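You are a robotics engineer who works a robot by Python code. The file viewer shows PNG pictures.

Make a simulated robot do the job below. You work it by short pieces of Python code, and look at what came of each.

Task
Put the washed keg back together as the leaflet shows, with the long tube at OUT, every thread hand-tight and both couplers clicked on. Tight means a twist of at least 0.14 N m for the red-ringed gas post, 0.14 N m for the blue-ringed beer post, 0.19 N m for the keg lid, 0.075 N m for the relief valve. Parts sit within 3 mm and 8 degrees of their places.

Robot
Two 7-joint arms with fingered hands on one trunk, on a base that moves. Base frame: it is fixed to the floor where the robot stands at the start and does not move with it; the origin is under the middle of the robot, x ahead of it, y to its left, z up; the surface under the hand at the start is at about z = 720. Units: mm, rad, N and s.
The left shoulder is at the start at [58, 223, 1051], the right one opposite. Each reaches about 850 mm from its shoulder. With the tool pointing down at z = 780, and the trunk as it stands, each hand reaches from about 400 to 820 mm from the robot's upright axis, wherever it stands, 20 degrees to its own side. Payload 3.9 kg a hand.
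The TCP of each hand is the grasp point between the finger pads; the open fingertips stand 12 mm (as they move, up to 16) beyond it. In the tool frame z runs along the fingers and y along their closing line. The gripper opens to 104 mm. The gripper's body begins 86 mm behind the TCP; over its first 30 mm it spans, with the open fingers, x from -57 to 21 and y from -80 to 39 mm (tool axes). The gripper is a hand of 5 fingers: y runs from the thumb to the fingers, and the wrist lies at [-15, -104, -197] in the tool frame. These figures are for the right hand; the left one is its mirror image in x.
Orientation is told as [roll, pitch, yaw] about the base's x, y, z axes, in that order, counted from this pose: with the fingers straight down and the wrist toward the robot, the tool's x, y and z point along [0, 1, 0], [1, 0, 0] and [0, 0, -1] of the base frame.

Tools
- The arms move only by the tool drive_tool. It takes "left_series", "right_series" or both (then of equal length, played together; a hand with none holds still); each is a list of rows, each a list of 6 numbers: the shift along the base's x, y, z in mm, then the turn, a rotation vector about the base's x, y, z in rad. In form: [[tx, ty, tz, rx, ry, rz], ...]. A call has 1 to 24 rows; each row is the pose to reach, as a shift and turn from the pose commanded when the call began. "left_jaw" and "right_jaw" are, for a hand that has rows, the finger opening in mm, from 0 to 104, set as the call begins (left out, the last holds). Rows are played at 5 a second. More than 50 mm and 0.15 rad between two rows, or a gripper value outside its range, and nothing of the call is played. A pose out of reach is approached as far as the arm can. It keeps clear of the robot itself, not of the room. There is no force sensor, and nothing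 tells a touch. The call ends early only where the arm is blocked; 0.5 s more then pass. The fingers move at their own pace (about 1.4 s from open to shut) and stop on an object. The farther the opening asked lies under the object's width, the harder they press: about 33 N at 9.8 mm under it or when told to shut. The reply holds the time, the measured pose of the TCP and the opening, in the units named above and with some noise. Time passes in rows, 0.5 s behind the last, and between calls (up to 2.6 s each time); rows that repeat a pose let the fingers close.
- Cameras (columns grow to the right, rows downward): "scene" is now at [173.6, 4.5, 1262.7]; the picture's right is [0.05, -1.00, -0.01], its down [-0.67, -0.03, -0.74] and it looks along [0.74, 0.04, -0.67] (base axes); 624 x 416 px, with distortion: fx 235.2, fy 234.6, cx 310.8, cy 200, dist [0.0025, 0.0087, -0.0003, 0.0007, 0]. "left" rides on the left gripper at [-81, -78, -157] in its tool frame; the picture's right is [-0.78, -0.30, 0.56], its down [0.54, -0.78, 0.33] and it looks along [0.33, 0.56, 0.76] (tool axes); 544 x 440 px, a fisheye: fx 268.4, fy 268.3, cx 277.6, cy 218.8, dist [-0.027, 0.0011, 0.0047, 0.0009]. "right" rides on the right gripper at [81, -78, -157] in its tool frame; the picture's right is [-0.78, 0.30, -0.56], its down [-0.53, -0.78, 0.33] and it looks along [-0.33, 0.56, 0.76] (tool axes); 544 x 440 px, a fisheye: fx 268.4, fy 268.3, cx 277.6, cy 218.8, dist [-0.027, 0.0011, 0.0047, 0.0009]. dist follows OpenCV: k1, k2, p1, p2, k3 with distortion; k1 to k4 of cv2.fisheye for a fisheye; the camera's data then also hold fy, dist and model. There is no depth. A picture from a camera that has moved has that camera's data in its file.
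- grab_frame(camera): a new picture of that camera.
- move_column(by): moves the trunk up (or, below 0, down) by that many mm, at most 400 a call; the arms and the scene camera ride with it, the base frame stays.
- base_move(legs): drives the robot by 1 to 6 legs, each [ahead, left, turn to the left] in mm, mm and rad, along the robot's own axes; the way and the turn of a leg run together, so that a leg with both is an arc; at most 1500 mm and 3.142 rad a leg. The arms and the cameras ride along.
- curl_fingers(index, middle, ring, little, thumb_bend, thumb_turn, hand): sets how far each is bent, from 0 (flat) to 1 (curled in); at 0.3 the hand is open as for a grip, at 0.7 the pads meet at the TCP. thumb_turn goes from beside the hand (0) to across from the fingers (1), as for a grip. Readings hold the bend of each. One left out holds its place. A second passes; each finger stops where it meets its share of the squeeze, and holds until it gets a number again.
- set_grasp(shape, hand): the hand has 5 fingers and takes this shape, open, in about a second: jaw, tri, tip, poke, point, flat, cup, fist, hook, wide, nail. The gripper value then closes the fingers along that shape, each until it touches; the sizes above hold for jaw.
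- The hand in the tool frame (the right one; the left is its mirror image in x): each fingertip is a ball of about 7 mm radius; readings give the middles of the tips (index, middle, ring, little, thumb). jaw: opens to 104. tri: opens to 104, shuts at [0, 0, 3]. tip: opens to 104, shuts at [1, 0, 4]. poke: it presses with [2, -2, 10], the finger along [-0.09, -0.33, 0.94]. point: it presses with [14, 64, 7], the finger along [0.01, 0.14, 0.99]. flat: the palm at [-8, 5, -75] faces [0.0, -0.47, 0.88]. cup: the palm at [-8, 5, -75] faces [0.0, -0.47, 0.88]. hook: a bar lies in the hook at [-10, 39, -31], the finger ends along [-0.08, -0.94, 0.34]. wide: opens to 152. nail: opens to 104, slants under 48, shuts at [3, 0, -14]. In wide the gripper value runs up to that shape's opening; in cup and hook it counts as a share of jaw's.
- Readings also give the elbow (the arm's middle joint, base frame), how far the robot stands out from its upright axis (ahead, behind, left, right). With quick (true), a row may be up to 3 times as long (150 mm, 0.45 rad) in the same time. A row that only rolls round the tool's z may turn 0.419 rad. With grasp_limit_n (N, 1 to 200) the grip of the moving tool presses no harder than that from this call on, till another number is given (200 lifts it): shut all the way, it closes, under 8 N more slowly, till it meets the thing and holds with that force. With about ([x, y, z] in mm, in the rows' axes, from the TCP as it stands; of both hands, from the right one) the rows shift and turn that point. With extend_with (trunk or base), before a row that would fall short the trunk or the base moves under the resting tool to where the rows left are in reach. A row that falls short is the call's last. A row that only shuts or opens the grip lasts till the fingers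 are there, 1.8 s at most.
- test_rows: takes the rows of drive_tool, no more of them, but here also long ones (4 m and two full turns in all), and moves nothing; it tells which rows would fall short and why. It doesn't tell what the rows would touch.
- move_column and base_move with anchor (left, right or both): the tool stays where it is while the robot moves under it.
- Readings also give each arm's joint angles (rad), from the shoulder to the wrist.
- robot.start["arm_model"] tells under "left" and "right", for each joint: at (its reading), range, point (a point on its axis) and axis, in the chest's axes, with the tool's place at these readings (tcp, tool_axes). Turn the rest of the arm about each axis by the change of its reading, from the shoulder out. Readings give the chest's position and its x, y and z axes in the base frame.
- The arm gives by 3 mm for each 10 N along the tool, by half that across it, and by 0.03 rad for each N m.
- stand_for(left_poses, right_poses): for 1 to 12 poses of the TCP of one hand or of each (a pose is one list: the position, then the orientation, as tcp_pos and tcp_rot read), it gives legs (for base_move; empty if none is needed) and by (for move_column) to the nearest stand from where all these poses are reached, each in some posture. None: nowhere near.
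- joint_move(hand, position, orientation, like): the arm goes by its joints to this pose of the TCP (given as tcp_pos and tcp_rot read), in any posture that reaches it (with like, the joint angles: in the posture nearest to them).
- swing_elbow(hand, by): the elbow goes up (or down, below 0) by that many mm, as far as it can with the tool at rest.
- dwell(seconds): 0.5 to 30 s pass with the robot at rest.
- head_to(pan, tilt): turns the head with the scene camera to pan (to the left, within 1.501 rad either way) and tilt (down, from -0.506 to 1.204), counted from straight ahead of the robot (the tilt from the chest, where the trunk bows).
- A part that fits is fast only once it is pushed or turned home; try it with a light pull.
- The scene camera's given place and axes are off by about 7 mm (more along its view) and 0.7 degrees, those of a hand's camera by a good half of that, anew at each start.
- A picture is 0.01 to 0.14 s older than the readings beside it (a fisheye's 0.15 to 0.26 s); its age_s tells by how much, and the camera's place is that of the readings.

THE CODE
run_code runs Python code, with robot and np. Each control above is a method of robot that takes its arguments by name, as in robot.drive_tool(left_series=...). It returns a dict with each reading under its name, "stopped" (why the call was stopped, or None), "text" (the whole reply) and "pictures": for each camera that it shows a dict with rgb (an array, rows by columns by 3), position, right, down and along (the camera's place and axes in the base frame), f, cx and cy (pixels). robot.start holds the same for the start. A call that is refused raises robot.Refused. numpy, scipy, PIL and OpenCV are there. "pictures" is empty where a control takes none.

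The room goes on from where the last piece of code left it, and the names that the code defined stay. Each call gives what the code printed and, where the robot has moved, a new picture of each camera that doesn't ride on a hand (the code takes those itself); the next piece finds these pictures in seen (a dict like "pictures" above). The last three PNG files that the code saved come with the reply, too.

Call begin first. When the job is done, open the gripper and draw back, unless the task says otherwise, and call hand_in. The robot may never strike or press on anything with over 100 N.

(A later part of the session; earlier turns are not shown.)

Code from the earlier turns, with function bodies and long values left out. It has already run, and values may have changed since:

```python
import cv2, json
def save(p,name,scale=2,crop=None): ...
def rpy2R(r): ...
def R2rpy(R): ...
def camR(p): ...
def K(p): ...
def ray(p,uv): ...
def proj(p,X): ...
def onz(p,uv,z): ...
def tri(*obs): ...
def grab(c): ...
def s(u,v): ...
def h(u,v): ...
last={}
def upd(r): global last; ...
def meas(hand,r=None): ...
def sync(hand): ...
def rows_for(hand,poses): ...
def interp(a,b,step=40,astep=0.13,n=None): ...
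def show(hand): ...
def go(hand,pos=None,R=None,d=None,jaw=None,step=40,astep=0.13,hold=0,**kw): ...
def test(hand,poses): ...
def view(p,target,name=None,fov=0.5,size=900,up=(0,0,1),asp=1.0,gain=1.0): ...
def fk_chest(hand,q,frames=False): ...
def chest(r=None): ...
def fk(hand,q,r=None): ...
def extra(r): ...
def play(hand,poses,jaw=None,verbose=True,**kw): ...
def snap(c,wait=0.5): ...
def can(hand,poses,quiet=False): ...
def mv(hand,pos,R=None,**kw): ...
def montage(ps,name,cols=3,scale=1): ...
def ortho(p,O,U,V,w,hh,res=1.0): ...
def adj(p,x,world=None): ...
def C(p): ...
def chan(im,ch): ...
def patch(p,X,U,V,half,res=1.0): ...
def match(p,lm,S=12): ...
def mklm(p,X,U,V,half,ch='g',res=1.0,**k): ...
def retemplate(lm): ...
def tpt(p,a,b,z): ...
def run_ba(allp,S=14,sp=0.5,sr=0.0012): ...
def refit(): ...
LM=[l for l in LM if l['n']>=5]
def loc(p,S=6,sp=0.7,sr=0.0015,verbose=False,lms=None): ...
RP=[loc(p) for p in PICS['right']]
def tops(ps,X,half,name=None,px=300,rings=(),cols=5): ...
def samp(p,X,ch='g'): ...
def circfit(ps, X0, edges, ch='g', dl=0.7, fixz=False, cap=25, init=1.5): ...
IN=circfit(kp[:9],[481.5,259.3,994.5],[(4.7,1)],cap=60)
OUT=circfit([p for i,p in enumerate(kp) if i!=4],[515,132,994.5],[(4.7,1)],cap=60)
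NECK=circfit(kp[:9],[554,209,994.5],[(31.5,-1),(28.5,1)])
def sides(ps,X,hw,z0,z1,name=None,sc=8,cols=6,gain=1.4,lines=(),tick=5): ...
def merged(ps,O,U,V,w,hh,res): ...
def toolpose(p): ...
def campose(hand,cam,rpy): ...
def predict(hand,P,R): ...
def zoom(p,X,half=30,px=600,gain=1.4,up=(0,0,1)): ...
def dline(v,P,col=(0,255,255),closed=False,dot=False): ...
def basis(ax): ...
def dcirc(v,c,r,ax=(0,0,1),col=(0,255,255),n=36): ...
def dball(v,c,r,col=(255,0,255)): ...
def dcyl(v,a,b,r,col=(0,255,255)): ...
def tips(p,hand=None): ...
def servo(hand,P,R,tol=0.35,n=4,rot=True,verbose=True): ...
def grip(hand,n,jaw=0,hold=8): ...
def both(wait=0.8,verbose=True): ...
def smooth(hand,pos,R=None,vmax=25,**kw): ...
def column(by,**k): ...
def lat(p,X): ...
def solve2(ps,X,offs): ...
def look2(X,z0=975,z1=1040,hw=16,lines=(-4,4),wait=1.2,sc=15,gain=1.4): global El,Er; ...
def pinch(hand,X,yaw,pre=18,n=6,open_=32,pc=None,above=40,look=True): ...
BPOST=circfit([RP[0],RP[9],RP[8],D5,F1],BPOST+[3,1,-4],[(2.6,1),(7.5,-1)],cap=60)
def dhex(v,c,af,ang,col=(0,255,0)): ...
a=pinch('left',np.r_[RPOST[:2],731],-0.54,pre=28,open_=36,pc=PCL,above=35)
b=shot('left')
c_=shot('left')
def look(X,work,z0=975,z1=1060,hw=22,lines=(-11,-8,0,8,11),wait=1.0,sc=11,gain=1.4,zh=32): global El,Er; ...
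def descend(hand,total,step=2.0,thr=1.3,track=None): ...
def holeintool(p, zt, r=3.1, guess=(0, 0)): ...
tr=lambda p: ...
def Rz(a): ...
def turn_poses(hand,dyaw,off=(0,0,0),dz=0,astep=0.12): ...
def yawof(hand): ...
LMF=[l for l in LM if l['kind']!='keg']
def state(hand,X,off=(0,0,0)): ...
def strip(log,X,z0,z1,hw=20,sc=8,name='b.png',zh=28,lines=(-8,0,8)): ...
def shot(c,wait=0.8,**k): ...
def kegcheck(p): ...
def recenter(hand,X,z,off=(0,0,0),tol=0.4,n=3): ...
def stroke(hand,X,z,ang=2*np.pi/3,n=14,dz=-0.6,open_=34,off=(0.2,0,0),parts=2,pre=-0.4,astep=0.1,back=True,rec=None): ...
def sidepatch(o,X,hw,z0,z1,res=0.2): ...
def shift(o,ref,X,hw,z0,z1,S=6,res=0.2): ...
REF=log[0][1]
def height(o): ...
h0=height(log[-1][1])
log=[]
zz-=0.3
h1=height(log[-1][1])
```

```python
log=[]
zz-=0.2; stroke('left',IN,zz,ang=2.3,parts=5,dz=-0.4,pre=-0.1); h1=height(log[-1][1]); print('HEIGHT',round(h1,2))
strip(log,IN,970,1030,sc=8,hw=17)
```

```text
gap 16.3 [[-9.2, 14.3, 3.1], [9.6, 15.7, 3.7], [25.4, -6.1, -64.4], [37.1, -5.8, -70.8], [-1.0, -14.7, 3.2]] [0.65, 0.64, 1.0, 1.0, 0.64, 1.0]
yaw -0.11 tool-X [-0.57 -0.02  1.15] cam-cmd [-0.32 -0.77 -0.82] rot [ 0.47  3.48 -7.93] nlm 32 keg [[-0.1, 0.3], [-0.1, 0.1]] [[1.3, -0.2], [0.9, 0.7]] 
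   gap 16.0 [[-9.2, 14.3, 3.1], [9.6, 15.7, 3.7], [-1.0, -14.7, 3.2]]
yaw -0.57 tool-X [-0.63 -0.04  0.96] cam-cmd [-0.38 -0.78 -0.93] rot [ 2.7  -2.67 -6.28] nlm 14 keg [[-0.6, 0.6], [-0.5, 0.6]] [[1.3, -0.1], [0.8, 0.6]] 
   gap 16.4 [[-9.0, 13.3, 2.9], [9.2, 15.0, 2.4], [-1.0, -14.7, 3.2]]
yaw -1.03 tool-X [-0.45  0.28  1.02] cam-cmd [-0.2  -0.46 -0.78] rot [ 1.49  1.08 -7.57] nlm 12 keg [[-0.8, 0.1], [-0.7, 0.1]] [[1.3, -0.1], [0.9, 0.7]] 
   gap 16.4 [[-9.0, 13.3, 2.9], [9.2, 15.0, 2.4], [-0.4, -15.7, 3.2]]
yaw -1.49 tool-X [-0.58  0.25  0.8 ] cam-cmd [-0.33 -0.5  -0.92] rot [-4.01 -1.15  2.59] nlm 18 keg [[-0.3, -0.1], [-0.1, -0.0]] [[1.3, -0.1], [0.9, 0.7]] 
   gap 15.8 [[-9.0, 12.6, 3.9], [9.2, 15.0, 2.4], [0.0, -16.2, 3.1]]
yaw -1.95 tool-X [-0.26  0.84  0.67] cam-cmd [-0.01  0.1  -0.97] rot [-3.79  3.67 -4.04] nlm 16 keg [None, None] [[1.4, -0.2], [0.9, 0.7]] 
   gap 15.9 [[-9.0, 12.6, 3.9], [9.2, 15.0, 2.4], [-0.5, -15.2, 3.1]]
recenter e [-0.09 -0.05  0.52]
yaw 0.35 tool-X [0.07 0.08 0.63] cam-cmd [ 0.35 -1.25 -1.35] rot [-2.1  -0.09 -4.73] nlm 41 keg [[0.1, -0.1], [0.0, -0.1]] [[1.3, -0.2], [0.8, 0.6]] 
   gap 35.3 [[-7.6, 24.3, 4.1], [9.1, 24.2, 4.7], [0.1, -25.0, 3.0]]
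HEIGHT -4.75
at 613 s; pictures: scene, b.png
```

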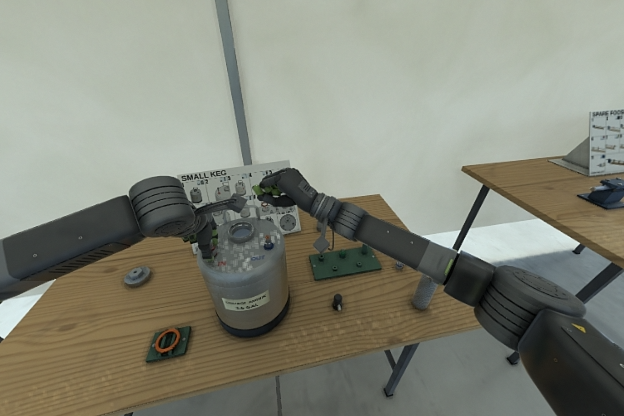

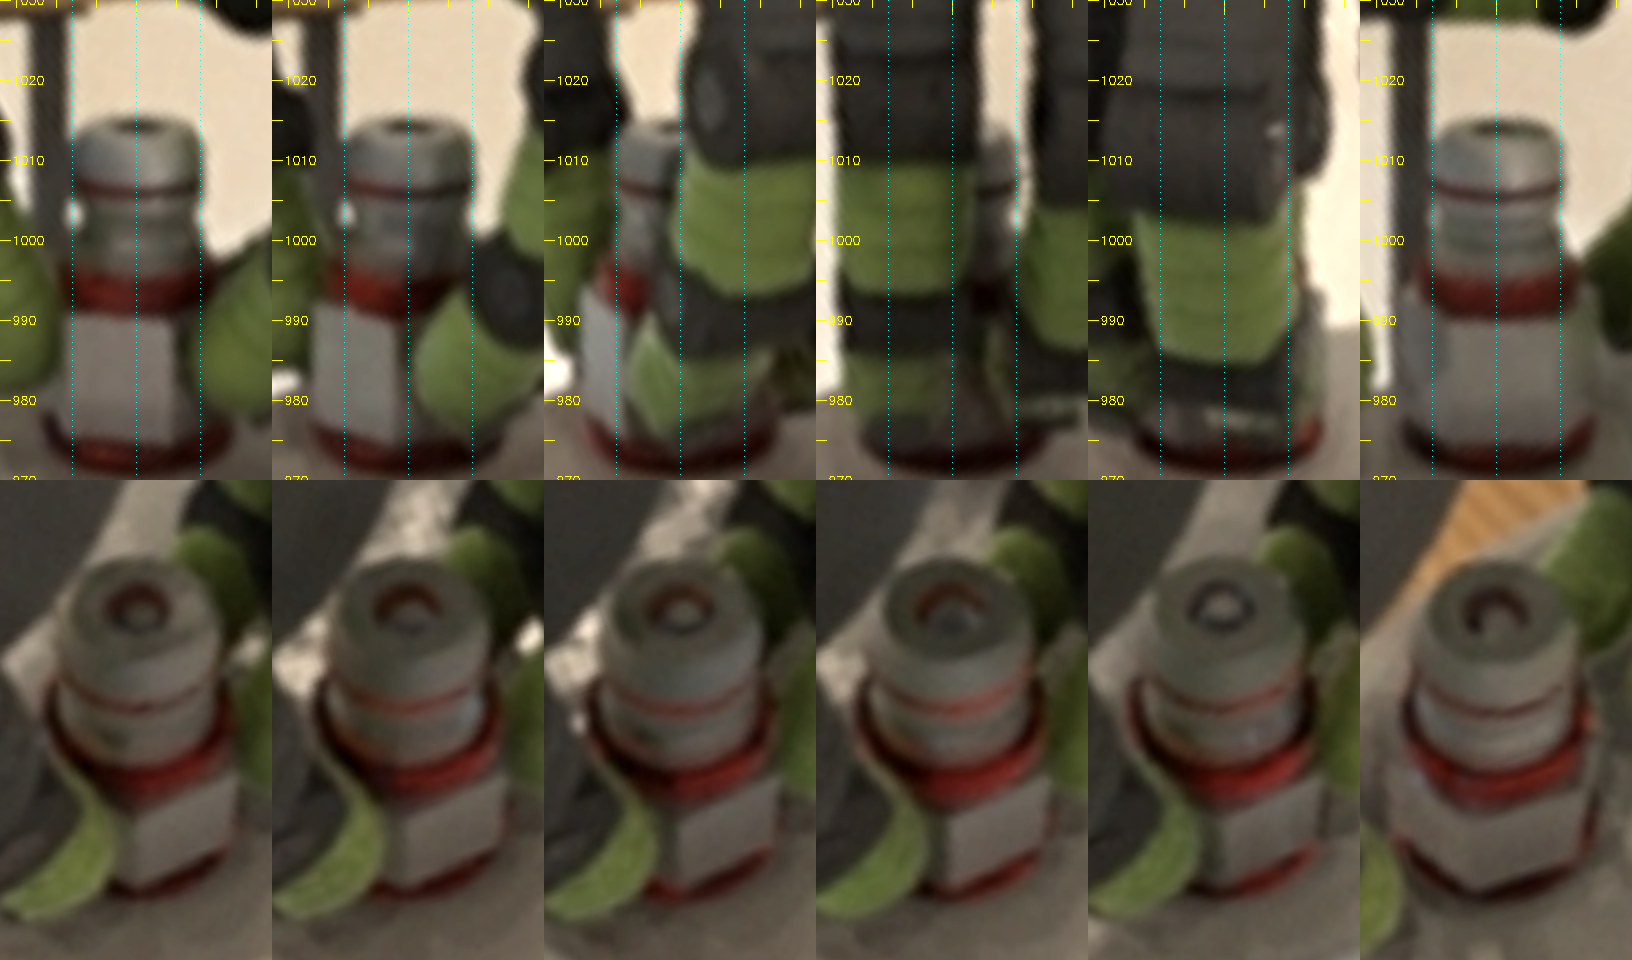

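```python
log=[]
stroke('left',IN,zz,ang=2.15,parts=5,dz=-0.3,pre=-0.1); h1=shift(log[-1][1],REF,IN,6,1008,1022,S=8); print('HEIGHT',h1)
strip(log,IN,970,1030,sc=8,hw=17)
```

```text
gap 19.1 [[-8.1, 15.7, 3.3], [8.5, 15.5, 3.8], [25.5, -6.3, -63.8], [36.1, -7.4, -69.3], [-0.2, -16.1, 3.0]] [0.64, 0.63, 1.0, 1.0, 0.63, 1.0]
yaw -0.08 tool-X [-0.17  0.1   1.23] cam-cmd [ 0.1  -1.22 -0.59] rot [-0.99  2.77 -1.37] nlm 33 keg [[-0.2, 0.1], [-0.2, 0.1]] [[1.4, -0.1], [0.9, 0.7]] 
   gap 18.6 [[-8.5, 14.9, 3.0], [9.6, 14.9, 4.0], [-1.3, -16.3, 2.9]]
yaw -0.51 tool-X [-0.34 -0.37  0.59] cam-cmd [-0.06 -1.69 -1.17] rot [-1.72 -0.85 -1.65] nlm 16 keg [[-0.6, 0.7], [-0.6, 0.7]] [[1.3, -0.1], [0.9, 0.7]] 
   gap 18.7 [[-8.8, 14.2, 3.0], [8.0, 14.5, 4.0], [0.6, -16.1, 2.5]]
yaw -0.94 tool-X [-0.72 -0.32  0.93] cam-cmd [-0.44 -1.64 -0.77] rot [-5.41  6.58 -8.99] nlm 9 keg [[-0.5, 0.1], [-0.5, 0.1]] [[1.4, -0.1], [0.9, 0.7]] 
   gap 17.4 [[-8.4, 13.8, 2.6], [8.8, 14.7, 3.9], [0.5, -16.9, 3.3]]
yaw -1.37 tool-X [-0.72 -0.01  0.82] cam-cmd [-0.44 -1.33 -0.82] rot [-6.88  5.59 -9.07] nlm 17 keg [[-0.2, 0.1], [0.0, -0.0]] [[1.3, -0.1], [0.9, 0.7]] 
   gap 17.7 [[-8.4, 13.8, 2.6], [8.8, 14.7, 3.9], [-0.6, -15.9, 3.1]]
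yaw -1.8 tool-X [-0.75  0.47  0.69] cam-cmd [-0.47 -0.86 -0.89] rot [-3.09  5.   -4.36] nlm 17 keg [[-0.1, 0.0], None] [[1.4, -0.1], [0.9, 0.7]] 
   gap 17.6 [[-8.4, 13.8, 2.6], [8.8, 14.7, 3.9], [0.5, -16.5, 2.3]]
recenter e [ 0.3  -0.38 -0.42]
yaw 0.35 tool-X [-0.27  0.33  1.52] cam-cmd [ 0.37 -1.   -0.06] rot [ 1.59  1.63 -4.14] nlm 41 keg [[0.1, -0.0], [0.0, -0.1]] [[1.3, -0.2], [0.9, 0.7]] 
   gap 32.2 [[-8.7, 23.4, 3.4], [9.5, 24.4, 4.4], [-0.4, -25.5, 2.6]]
HEIGHT (np.float32(-5.88), -0.2, 0.97)
at 636 s; pictures: scene, b.png
```

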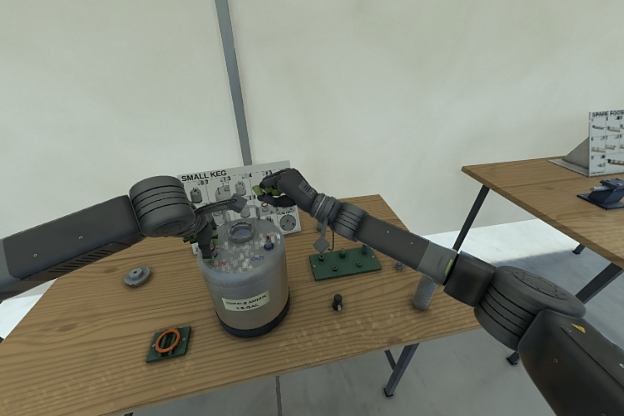

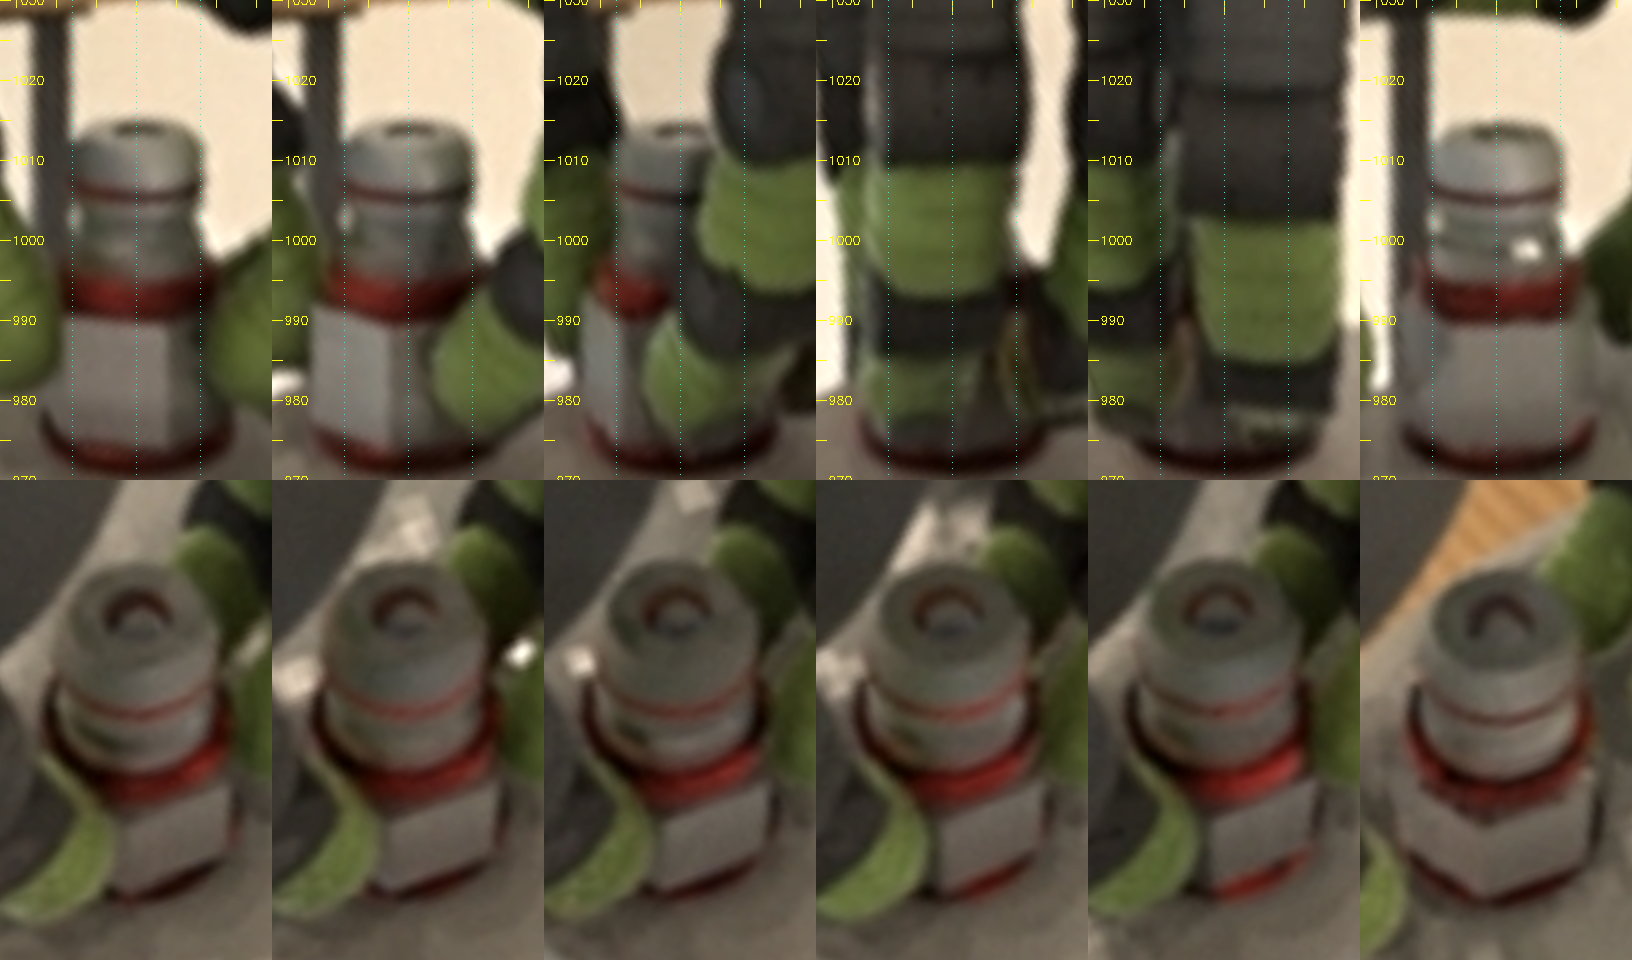

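```python
log=[]
stroke('left',IN,zz,ang=2.2,parts=5,dz=-0.3,pre=-0.1); h1=shift(log[-1][1],REF,IN,6,1008,1022,S=9); print('HEIGHT',h1)
strip(log,IN,970,1030,sc=8,hw=17)
```

```text
gap 16.1 [[-8.7, 14.7, 3.1], [8.6, 16.4, 2.8], [25.0, -4.6, -64.6], [36.8, -5.7, -69.8], [-0.5, -15.6, 3.2]] [0.64, 0.64, 1.0, 1.0, 0.64, 1.0]
yaw -0.09 tool-X [-0.85  0.57  1.2 ] cam-cmd [-0.21 -0.75 -0.22] rot [0.01 3.26 0.5 ] nlm 35 keg [[-0.0, 0.3], [-0.2, 0.1]] [[1.4, -0.1], [0.9, 0.7]] 
   gap 15.4 [[-9.1, 14.7, 3.7], [9.2, 15.9, 2.6], [-3.0, -15.3, 3.6]]
yaw -0.53 tool-X [-0.4   0.65  0.93] cam-cmd [ 0.24 -0.67 -0.43] rot [ 3.95 -5.91  9.32] nlm 16 keg [[-0.6, 0.6], [-0.6, 0.6]] [[1.4, -0.1], [0.9, 0.7]] 
   gap 15.3 [[-8.0, 14.9, 3.9], [9.7, 13.9, 3.2], [-8.0, -13.8, 3.7]]
yaw -0.97 tool-X [1.75 4.03 0.65] cam-cmd [ 2.39  2.7  -0.66] rot [ 0.35 -6.61 10.46] nlm 8 keg [[-0.7, 0.2], [-0.7, 0.0]] [[1.4, -0.2], [0.9, 0.6]] 
   gap 15.0 [[-10.8, 17.3, 3.7], [9.5, 12.1, 2.1], [-5.1, -13.2, 3.3]]
yaw -1.41 tool-X [ 2.42  3.43 -0.23] cam-cmd [ 3.06  2.11 -1.48] rot [-1.97 -3.47 15.19] nlm 18 keg [[-2.6, -1.2], [-0.3, -0.6]] [[-1.3, -0.7], [0.6, 0.5]] 
   gap 14.7 [[-10.0, 17.2, 3.8], [10.5, 7.7, 0.7], [-11.4, -13.9, 2.3]]
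yaw -1.85 tool-X [-0.93  0.65 -0.3 ] cam-cmd [-0.29 -0.67 -1.48] rot [-4.51 -2.14  1.24] nlm 16 keg [[-4.4, -0.8], None] [[-2.3, -1.0], [0.1, 0.5]] 
   gap 14.0 [[-11.1, 17.8, 4.5], [10.2, 10.4, 1.7], [-2.6, -14.2, 2.8]]
recenter e [ 0.27  0.21 -0.09]
yaw 0.35 tool-X [-0.25 -0.29  1.08] cam-cmd [ 0.42 -1.6  -0.28] rot [-2.    0.2  -6.14] nlm 43 keg [[-3.5, -0.7], [-1.0, -0.3]] [[-2.4, -1.1], [0.1, 0.4]] 
   gap 34.1 [[-9.0, 23.7, 4.4], [9.4, 24.2, 4.0], [0.5, -25.3, 2.9]]
HEIGHT (np.float32(-6.13), -2.0, 0.85)
at 657 s; pictures: scene, b.png
```

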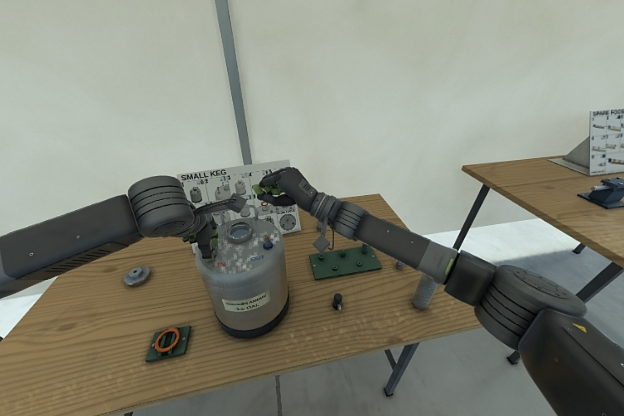

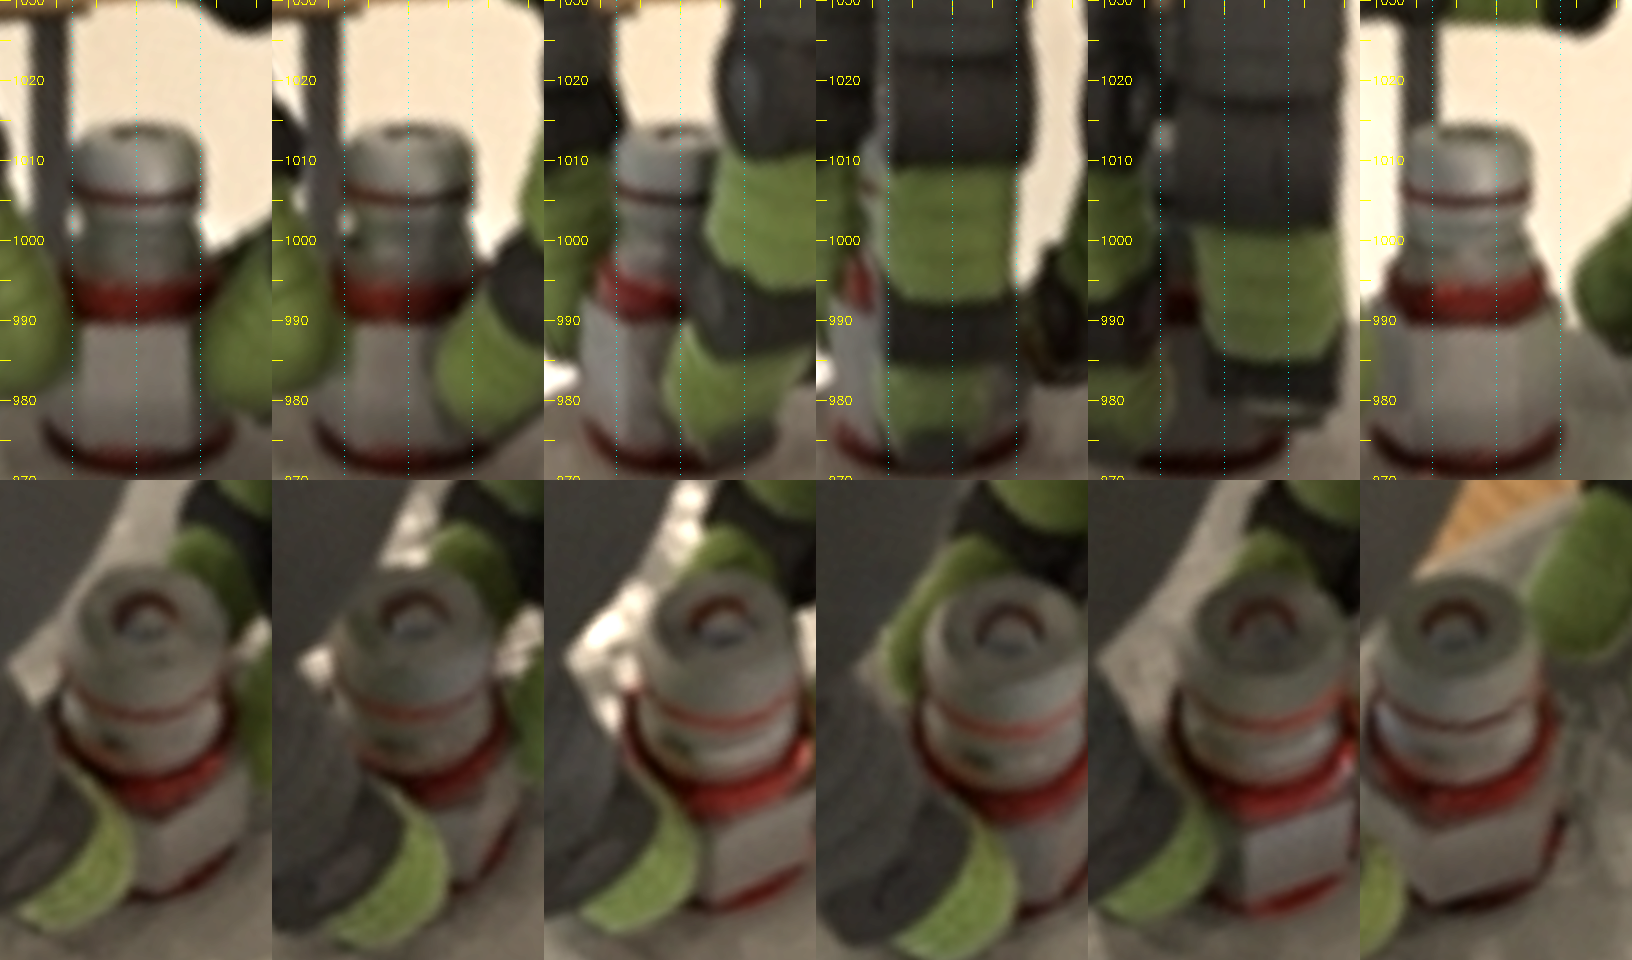

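```python
go('left',d=[0,0,60],step=10)
K1=loc(snap('left'),lms=LMF)
mv('left',[500,330,1090],[0,0,-0.1]); K2=loc(snap('left'),lms=LMF)
KEG0=dict(IN=IN.copy(),OUT=OUT.copy(),NECK=NECK.copy())
def updkeg(ps,S=8):
    global IN,OUT,NECK
    A=[];B=[]
    for p in ps:
        for l in LM:
            if l['kind']=='keg':
                uv=match(p,l,S)
                if uv is not None: A.append(l['X'][:2]); B.append(onz(p,uv,l['X'][2])[:2])
    A=np.array(A);B=np.array(B); a=A.mean(0); b=B.mean(0); A0=A-a;B0=B-b
    th=np.arctan2((A0[:,0]*B0[:,1]-A0[:,1]*B0[:,0]).sum(),(A0*B0).sum()); R=Rz(th)
    f=lambda X: R@(X-np.r_[a,0])+np.r_[b,0]
    print('keg moved',b-a,'deg',np.degrees(th),'n',len(A))
    for l in LM:
        if l['kind']=='keg': l['X']=f(l['X']); l['U']=R@l['U']; l['V']=R@l['V']
    IN,OUT,NECK=f(IN),f(OUT),f(NECK); print(IN,OUT,NECK)
updkeg([K1,K2,loc(dict(log[-1][0],loc=False),lms=LMF)])
circfit([K1,K2],NECK,[(31.5,-1),(28.5,1)],fixz=True)
ims=tops([K1,K2],np.r_[IN[:2],1013],16,rings=(3,7.5))+tops([K1,K2],np.r_[OUT[:2],1008],16,rings=(4.7,))+tops([K1,K2],NECK,40,rings=(28.5,31.5)); montage(ims,'a.png',6)
```

```text
left t=659.1 pos [ 481.9  258.5 1052.6] rpy [-0.004, 0.0, 0.34] err [ 0.21 -1.71  0.37] rerr [-0.004, -0.001, -0.007] gap 34.1 q [ 1.51  0.96 -1.18  2.04  1.02 -1.72  1.27]
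left t=660.8 pos [ 499.7  329.6 1089.9] rpy [-0.002, -0.003, -0.104] err [-0.3 -0.4 -0.1] rerr [-0.002, -0.003, -0.004] gap 34.1 q [ 1.51  1.16 -1.06  1.85  1.3  -1.43  0.54]
keg moved [-2.63 -0.44] deg 1.9079933056424048 n 6
[477.26 259.15 990.87] [514.68 132.73 990.97] [551.74 212.6  992.11]
circ [552.09 212.88 992.11  31.38  27.86] score 0.547
at 661 s; pictures: scene, a.png
```

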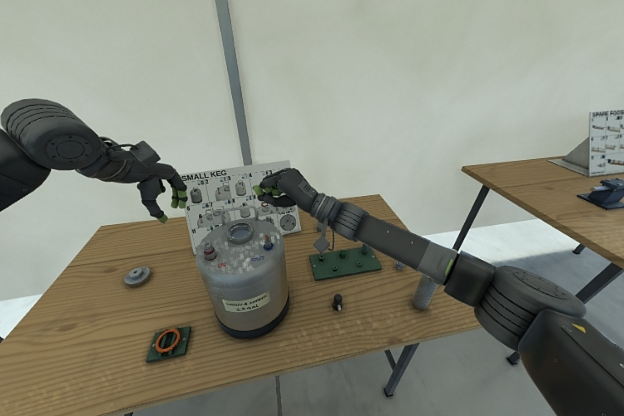

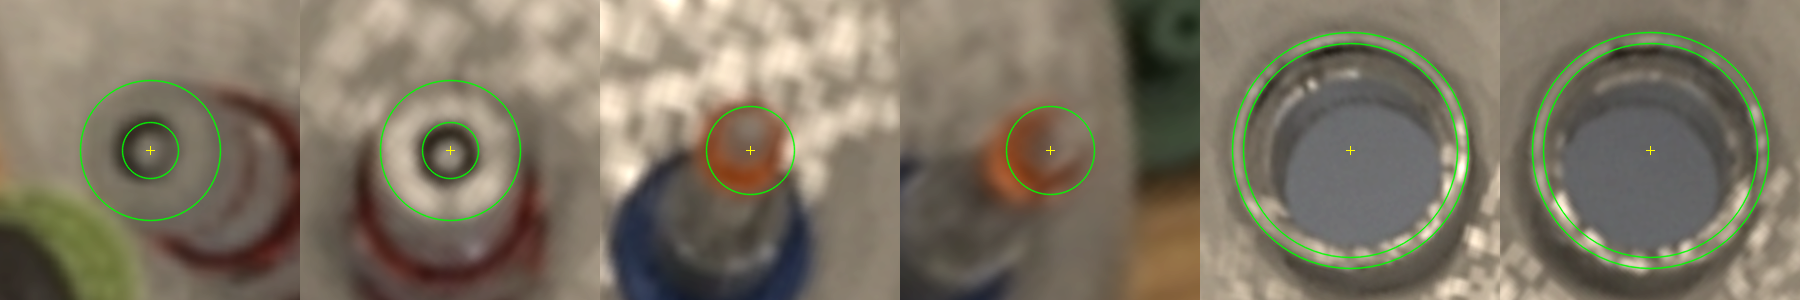

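```python
mv('right',[540,20,1130],[0,-0.7,0.8]); mv('right',[560,-150,1080],[0,0,0.0])
upd(robot.set_grasp(shape='tri',hand='right')); go('right',jaw=36,hold=3)
mv('right',[600,-330,1010],[0,0,-0.3]); H1=shot('right',verbose=True)
mv('right',[690,-300,960],[0,0,-0.8]); H2=shot('right',verbose=True); print(last['right_elbow'])
FT,e=tri((RP[2],h(591,832)),(RP[8],(286,385)),(RP[11],(341,842-440)));print(FT,e)
montage([H1,H2],'a.png',2,1.6)
tops([RP[2],RP[8],RP[11],H1,H2],FT,45,'b.png');
```

```text
right t=662.9 pos [ 538.8   19.9 1128.9] rpy [0.004, -0.701, 0.803] err [-1.2 -0.1 -1.1] rerr [0.003, 0.002, 0.006] gap 0.0 q [ 1.6   0.69 -1.42  1.92  0.75 -0.56  0.89]
right t=665.2 pos [ 558.4 -151.9 1081.6] rpy [0.004, -0.002, -0.001] err [-1.6 -1.9  1.6] rerr [0.004, -0.002, -0.001] gap 0.0 q [ 1.82  0.68 -1.51  1.7   1.2  -1.4   1.04]
right t=668.4 pos [ 558.2 -151.7 1081.7] rpy [0.002, -0.004, 0.001] err [-1.8 -1.7  1.7] rerr [0.002, -0.004, 0.001] gap 35.9 q [ 1.82  0.68 -1.51  1.7   1.2  -1.4   1.04]
right t=670.7 pos [ 600.1 -330.  1008.9] rpy [-0.001, -0.004, -0.304] err [ 0.1  0.  -1.1] rerr [-0.002, -0.004, -0.004] gap 35.9 q [ 1.71  0.92 -1.61  1.54  1.1  -1.23  1.  ]
loc right 3 [-0.23  0.13 -0.05] [-0.07  0.54  1.46] med px 0.206
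right t=672.9 pos [ 690.3 -299.8  960.4] rpy [0.002, -0.004, -0.803] err [0.3 0.2 0.4] rerr [-0.001, -0.004, -0.003] gap 35.9 q [ 1.61  0.46 -1.62  0.92  0.97 -1.35  1.35]
loc right 2 [-1.81  0.15 -0.2 ] [0.27 3.23 0.09] med px 0.126
[325.8, -350.4, 1170.4]
[ 549.25 -300.79  871.61] [0.28, 1.31, 1.26]
at 674 s; pictures: scene, a.png, b.png
```

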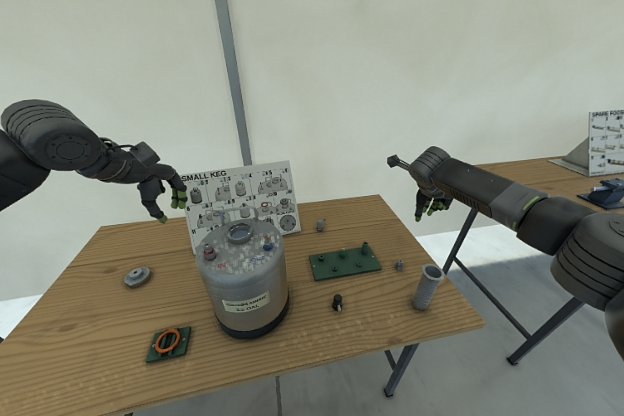

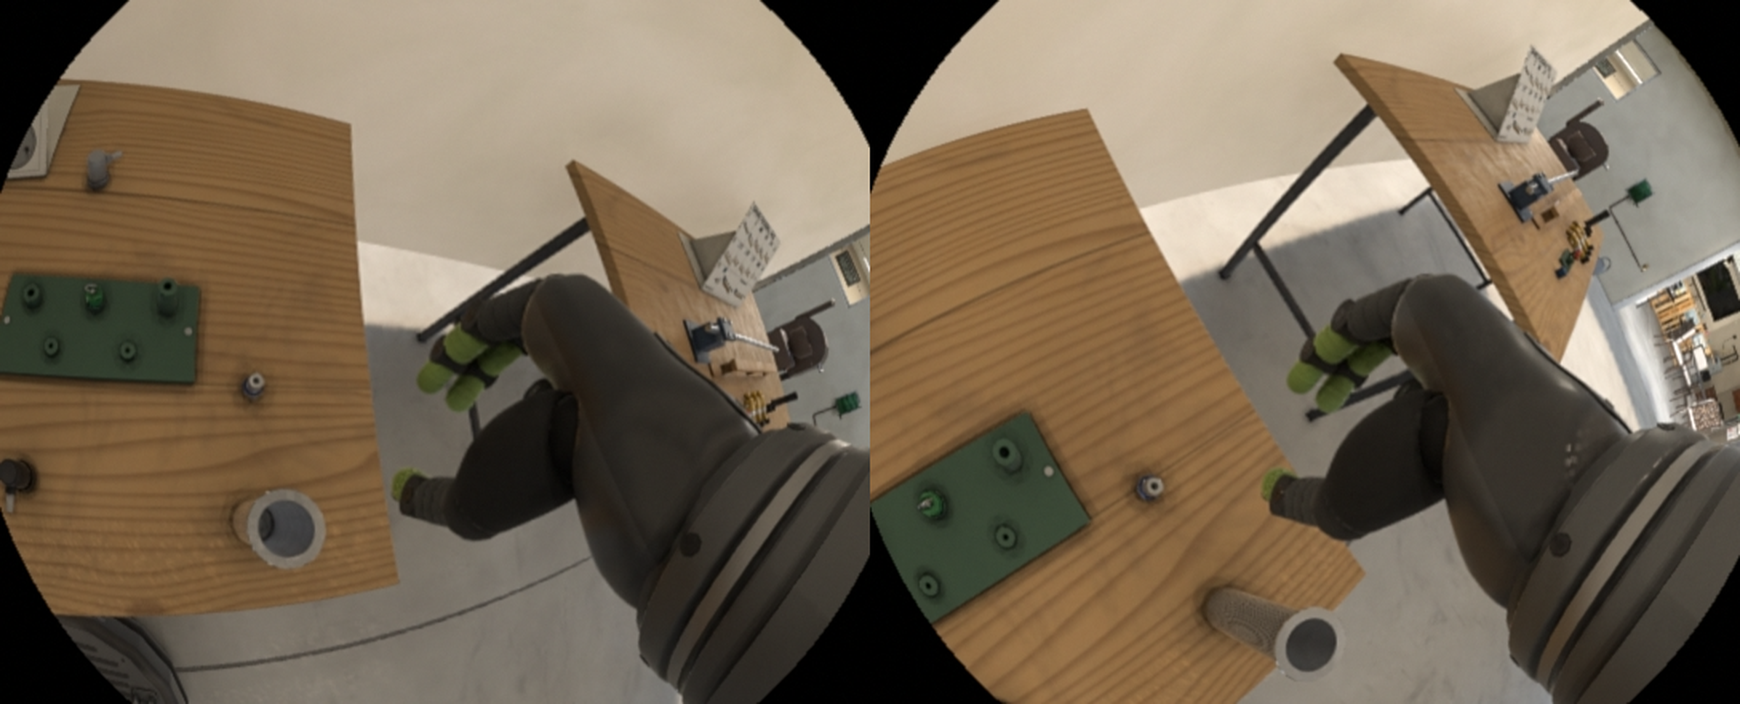

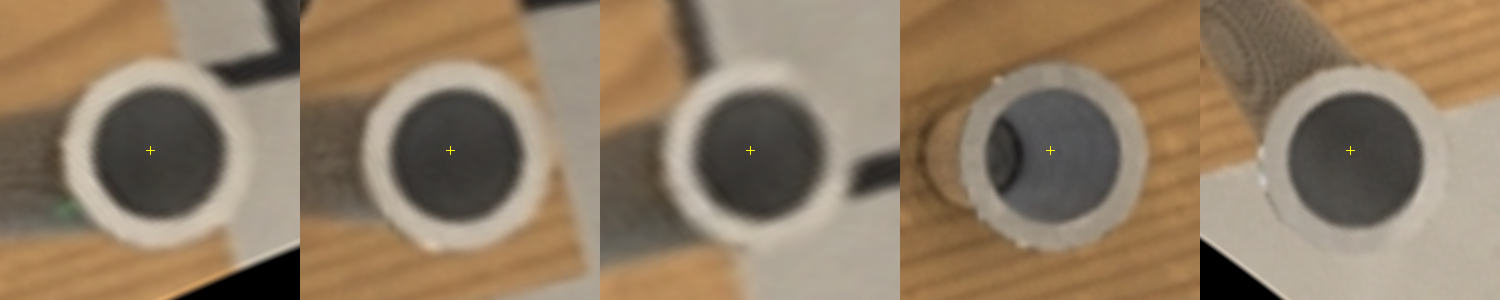

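```python
FT=circfit([RP[2],RP[8],RP[11],H1,H2],FT+[-1,-2,0],[(20,1)],cap=50)
def armclear(hand,X,r=28):
    c,Cc=chest(); P,R,pts,axs=fk_chest(hand,last[hand+'_joint angles'],True); el=np.array(last[hand+'_elbow']); Pm,Rm=meas(hand)
    wr=Pm+Rm@np.array([-15 if hand=='right' else 15,-104,-197.]); out=[]
    for a,b in ((el,wr),(wr,Pm+Rm@[0,0,-30])):
        S=np.linspace(a,b,50); d=np.hypot(np.maximum(np.linalg.norm(S[:,:2]-X[:2],axis=1)-r,0),np.maximum(S[:,2]-X[2],0)); out.append(round(d.min()))
    print('axis distance forearm, hand',out,'elbow',el)
mv('right',[684,-274,860],[0,0,-0.9],step=25); armclear('right',FT)
mv('right',[684,-274,800],[0,0,-0.9],step=15); armclear('right',FT)
H3=shot('right',verbose=True)
BPOST=circfit([H1,H2,H3],np.r_[BPOST[:2],756.5],[(3.1,1)],cap=60,fixz=True)
v=zoom(H3,BPOST-[0,0,15],25,900,gain=1.6); dcirc(v,BPOST,3.1); dcirc(v,np.r_[BPOST[:2],720.5],12.7)
ims=[v['rgb']]+tops([H3],np.r_[BPOST[:2],720.5],25,px=900,rings=(12.7,)); montage(ims,'a.png',2)
```

```text
circ [ 547.63 -301.12  873.99   20.04] score 0.552
right t=675.9 pos [ 683.  -274.   859.5] rpy [-0.003, 0.0, -0.9] err [-1.   0.  -0.5] rerr [-0.002, 0.002, 0.0] gap 35.9 q [ 1.46  0.35 -1.67  0.81  0.91 -1.28  1.54]
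axis distance forearm, hand [200, 109] elbow [ 329.7 -317.  1123. ]
right t=677.2 pos [ 682.9 -273.3  797.9] rpy [-0.004, 0.0, -0.9] err [-1.1  0.7 -2.1] rerr [-0.002, 0.003, -0.0] gap 35.9 q [ 1.35  0.28 -1.66  0.65  0.87 -1.17  1.54]
axis distance forearm, hand [147, 94] elbow [ 333.7 -293.9 1088.1]
loc right 2 [-1.71  0.16 -0.54] [0.19 1.81 0.34] med px 0.241
circ [ 684.45 -274.03  756.5     3.08] score 0.503
at 678 s; pictures: scene, a.png
```

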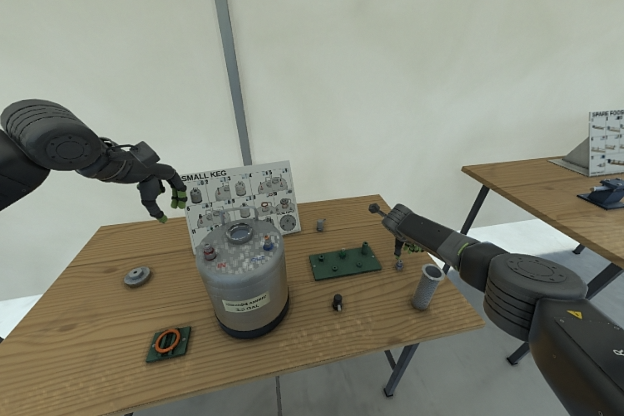

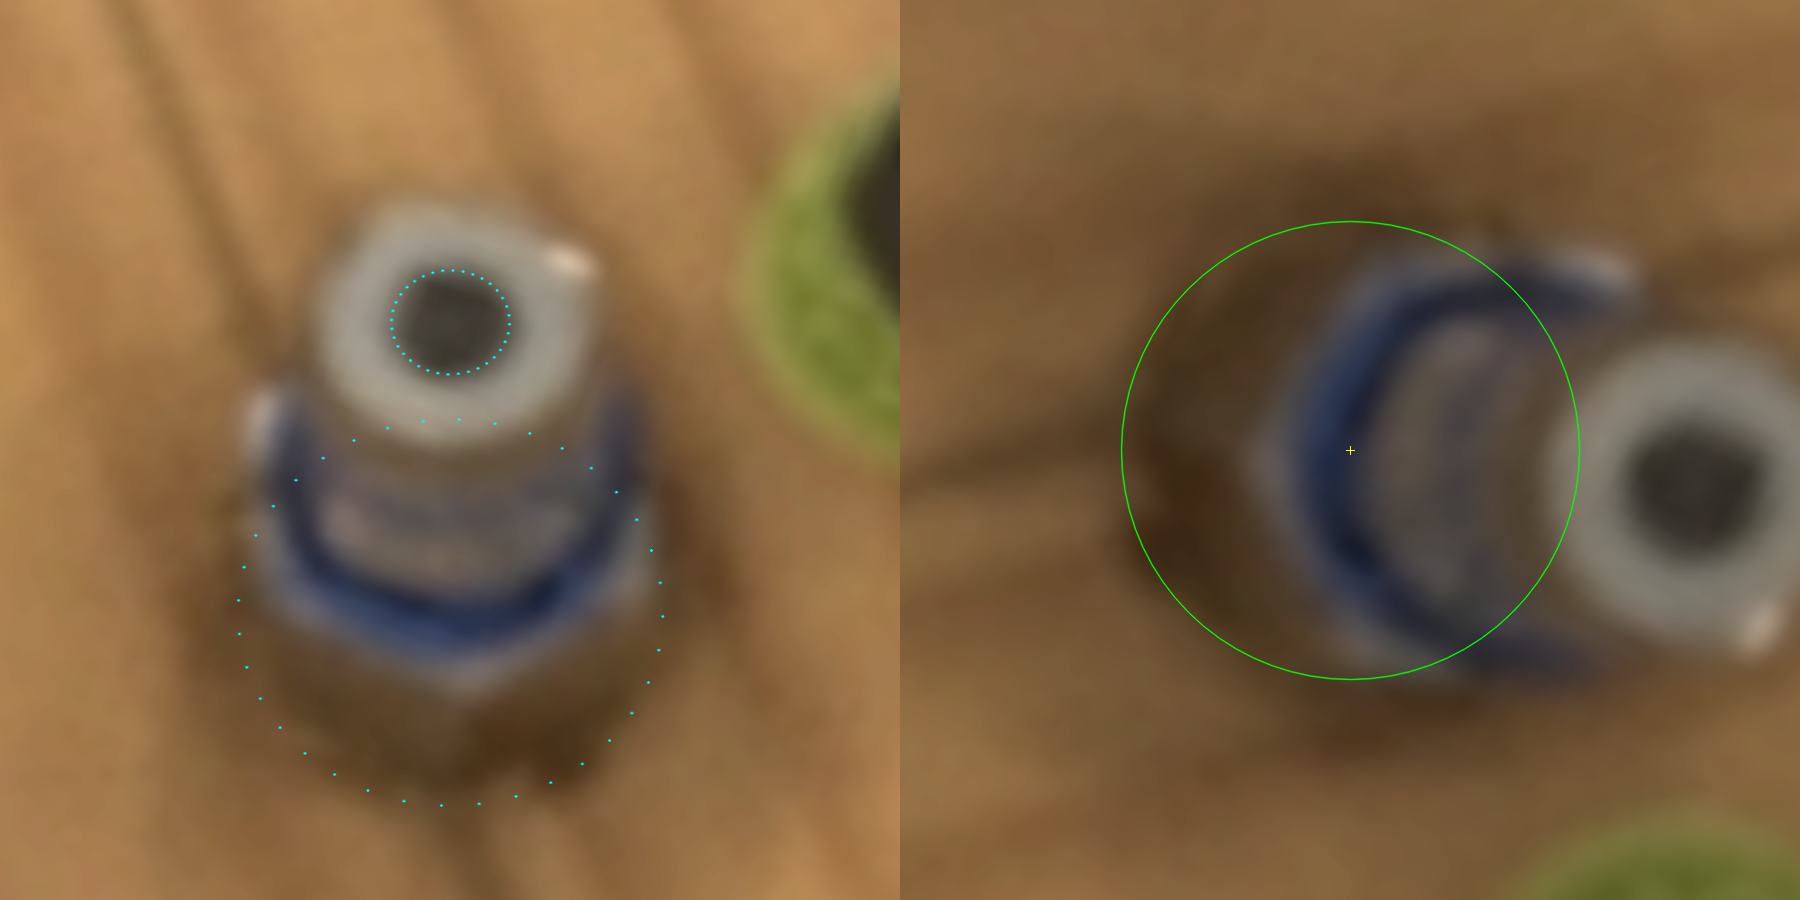

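```python
import io,contextlib
def findhole(p,X,r,ch='g',sg=1,cap=40):
    with contextlib.redirect_stdout(io.StringIO()): return circfit([p],X,[(r,sg)],ch=ch,fixz=True,cap=cap)
PCR=np.array([1.3,-0.3,3.7]); Rg=rpy2R([0,0,-1.08])
mv('right',np.r_[BPOST[:2],765]-Rg@PCR,Rg,step=10); armclear('right',FT)
def relservo(hand,Xtop,r,zt,pc,n=3,tol=0.45):
    for i in range(n+1):
        p=shot(hand,0.6); P,R=toolpose(p); X=findhole(p,Xtop,r); e=np.r_[X[:2],zt]-(P+R@pc); print('rel',e,'hole',X)
        if np.linalg.norm(e)<tol or i==n: return p
        go(hand,d=e,step=5,verbose=False)
relservo('right',BPOST,3.1,745,PCR,n=1); go('right',d=[0,0,-14],step=4,verbose=False)
a=relservo('right',BPOST,3.1,731,PCR); armclear('right',FT)
go('right',jaw=28,hold=3,verbose=False); a=shot('right')
grip('right',12); b=shot('right')
go('right',d=[0,0,8],step=3); c_=shot('right'); print(last['right_finger_gap'],last['right_fingertips'])
montage([zoom(p,toolpose(p)[0],32,560,gain=1.8) for p in (a,b,c_)],'a.png',3)
```

```text
right t=679.4 pos [ 683.3 -274.2  767. ] rpy [0.0, -0.002, -1.073] err [-0.15  0.7  -1.7 ] rerr [-0.002, -0.001, 0.007] gap 35.9 q [ 1.28  0.02 -1.62  0.14  0.89 -1.09  1.49]
axis distance forearm, hand [134, 97] elbow [ 330.5 -207.  1062.5]
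rel [  2.5   -0.29 -18.66] hole [ 684.55 -273.71  756.5 ]
EXTRA ['right hand out of reach, approached as far as the arm can: row 1 (row 1: the arm is stretched; short by 4.0 mm and 0.0 rad)']
STOPPED: None
right t=680.5 pos [ 682.4 -274.9  765.7] rpy [-0.002, -0.004, -1.077] err [-3.55  0.29 15.66] rerr [-0.004, -0.0, 0.003] gap 35.9 q [ 1.28  0.01 -1.62  0.13  0.89 -1.09  1.49]
Traceback (most recent call last):
  File "code80", line 12, in <module>
    relservo('right',BPOST,3.1,745,PCR,n=1); go('right',d=[0,0,-14],step=4,verbose=False)
    ~~~~~~~~^^^^^^^^^^^^^^^^^^^^^^^^^^^^^^^
  File "code80", line 11, in relservo
    go(hand,d=e,step=5,verbose=False)
    ~~^^^^^^^^^^^^^^^^^^^^^^^^^^^^^^^
  File "code3", line 44, in go
    return play(hand,ps,jaw,**kw)
  File "code9", line 12, in play
    print('STOPPED:',r['stopped']); show(hand); sync(hand); raise RuntimeError('move stopped or short')
                                                            ^^^^^^^^^^^^^^^^^^^^^^^^^^^^^^^^^^^^^^^^^^^
RuntimeError: move stopped or short
at 680 s; pictures: scene
```

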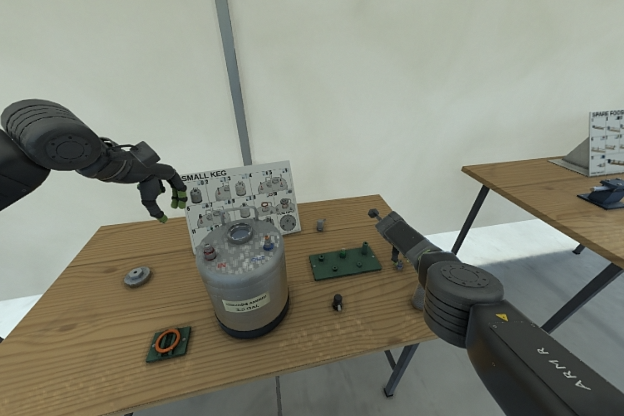

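```python
go('right',d=[-3,0,70],step=15); mv('left',[500,400,1130],[0,0,-0.2])
column(-90,anchor='both')
armclear('right',FT)
print(can('right',[(np.r_[BPOST[:2],733],Rg)]))
```

```text
right t=681.9 pos [ 679.  -276.2  837.6] rpy [-0.002, -0.004, -1.077] err [-0.4 -1.3  1.9] rerr [0.0, 0.0, 0.0] gap 35.9 q [ 1.42  0.27 -1.67  0.67  0.91 -1.33  1.65]
left t=682.8 pos [ 500.7  399.7 1129.4] rpy [-0.007, 0.0, -0.207] err [ 0.7 -0.3 -0.6] rerr [-0.007, 0.001, -0.007] gap 34.1 q [ 1.57  1.22 -1.    1.63  1.47 -1.46  0.19]
column None [] [10.7, 0.4, 1082.6] [0.9909, -0.0001, -0.1345] [-197.0, 195.0]
left t=685.2 pos [ 501.   399.9 1128.5] rpy [-0.005, 0.0, -0.206] err [0. 0. 0.] rerr [0.0, 0.0, 0.0] gap 34.1 q [ 1.87  1.13 -0.94  1.54  1.49 -1.72  0.18]
right t=685.5 pos [ 678.8 -276.   837.5] rpy [-0.004, -0.004, -1.077] err [0. 0. 0.] rerr [0.0, 0.0, 0.0] gap 35.9 q [ 1.67  0.44 -1.65  1.03  0.95 -1.56  1.71]
axis distance forearm, hand [173, 101] elbow [ 354.1 -342.  1063.7]
True
at 686 s; pictures: scene
```

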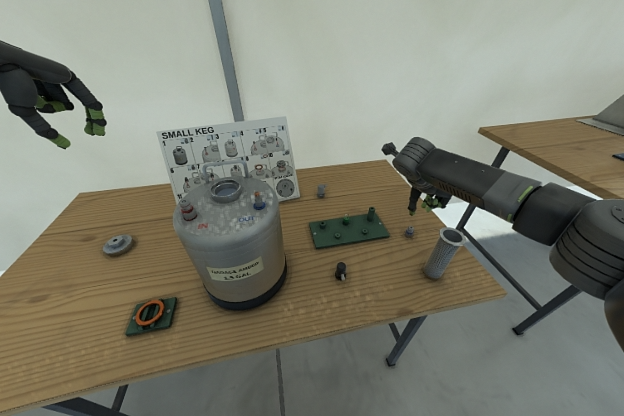

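```python
mv('right',np.r_[BPOST[:2],770]-Rg@PCR,Rg,step=15); armclear('right',FT)
relservo('right',BPOST,3.1,748,PCR,n=1); armclear('right',FT); go('right',d=[0,0,-15],step=4,verbose=False)
a=relservo('right',BPOST,3.1,731,PCR); armclear('right',FT)
go('right',jaw=28,hold=3,verbose=False); a=shot('right')
grip('right',12); b=shot('right')
go('right',d=[0,0,8],step=3); c_=shot('right'); print(last['right_finger_gap'],last['right_fingertips'])
montage([zoom(p,toolpose(p)[0],32,560,gain=1.8) for p in (a,b,c_)],'a.png',3)
```

```text
right t=686.9 pos [ 683.2 -275.4  775.7] rpy [0.004, 0.003, -1.086] err [-0.25 -0.5   2.  ] rerr [0.005, -0.002, -0.006] gap 35.9 q [ 1.56  0.39 -1.65  0.93  0.89 -1.45  1.74]
axis distance forearm, hand [122, 97] elbow [ 353.9 -330.6 1029.4]
rel [  1.39  -0.78 -22.42] hole [ 684.49 -273.61  756.5 ]
rel [1.08 0.18 0.56] hole [ 684.69 -273.41  756.5 ]
axis distance forearm, hand [104, 97] elbow [ 354.4 -326.  1020.5]
rel [ 0.79 -0.01 -1.87] hole [ 684.59 -273.59  756.5 ]
rel [0.02 0.81 0.93] hole [ 684.71 -273.18  756.5 ]
rel [ 0.06 -0.56 -0.25] hole [ 684.72 -273.26  756.5 ]
rel [ 0.04 -0.39 -0.12] hole [ 684.76 -273.29  756.5 ]
axis distance forearm, hand [92, 98] elbow [ 355.  -314.7 1005.1]
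gap 16.9 [[7.6, 15.2, 3.8], [-9.7, 15.1, 3.4], [-24.8, -4.2, -66.0], [-37.7, -4.8, -71.1], [0.9, -17.2, 3.4]] [0.64, 0.64, 1.0, 1.0, 0.64, 1.0]
right t=701.5 pos [ 685.3 -273.7  743.3] rpy [0.005, 0.002, -1.082] err [-0.4   1.74  0.21] rerr [0.004, -0.003, -0.002] gap 17.0 q [ 1.5   0.36 -1.64  0.86  0.86 -1.4   1.74]
17.0 [[8.7, 14.8, 4.2], [-8.3, 16.3, 4.1], [-24.8, -4.2, -66.0], [-37.7, -4.8, -71.1], [0.0, -15.5, 2.8]]
at 702 s; pictures: scene, a.png
```

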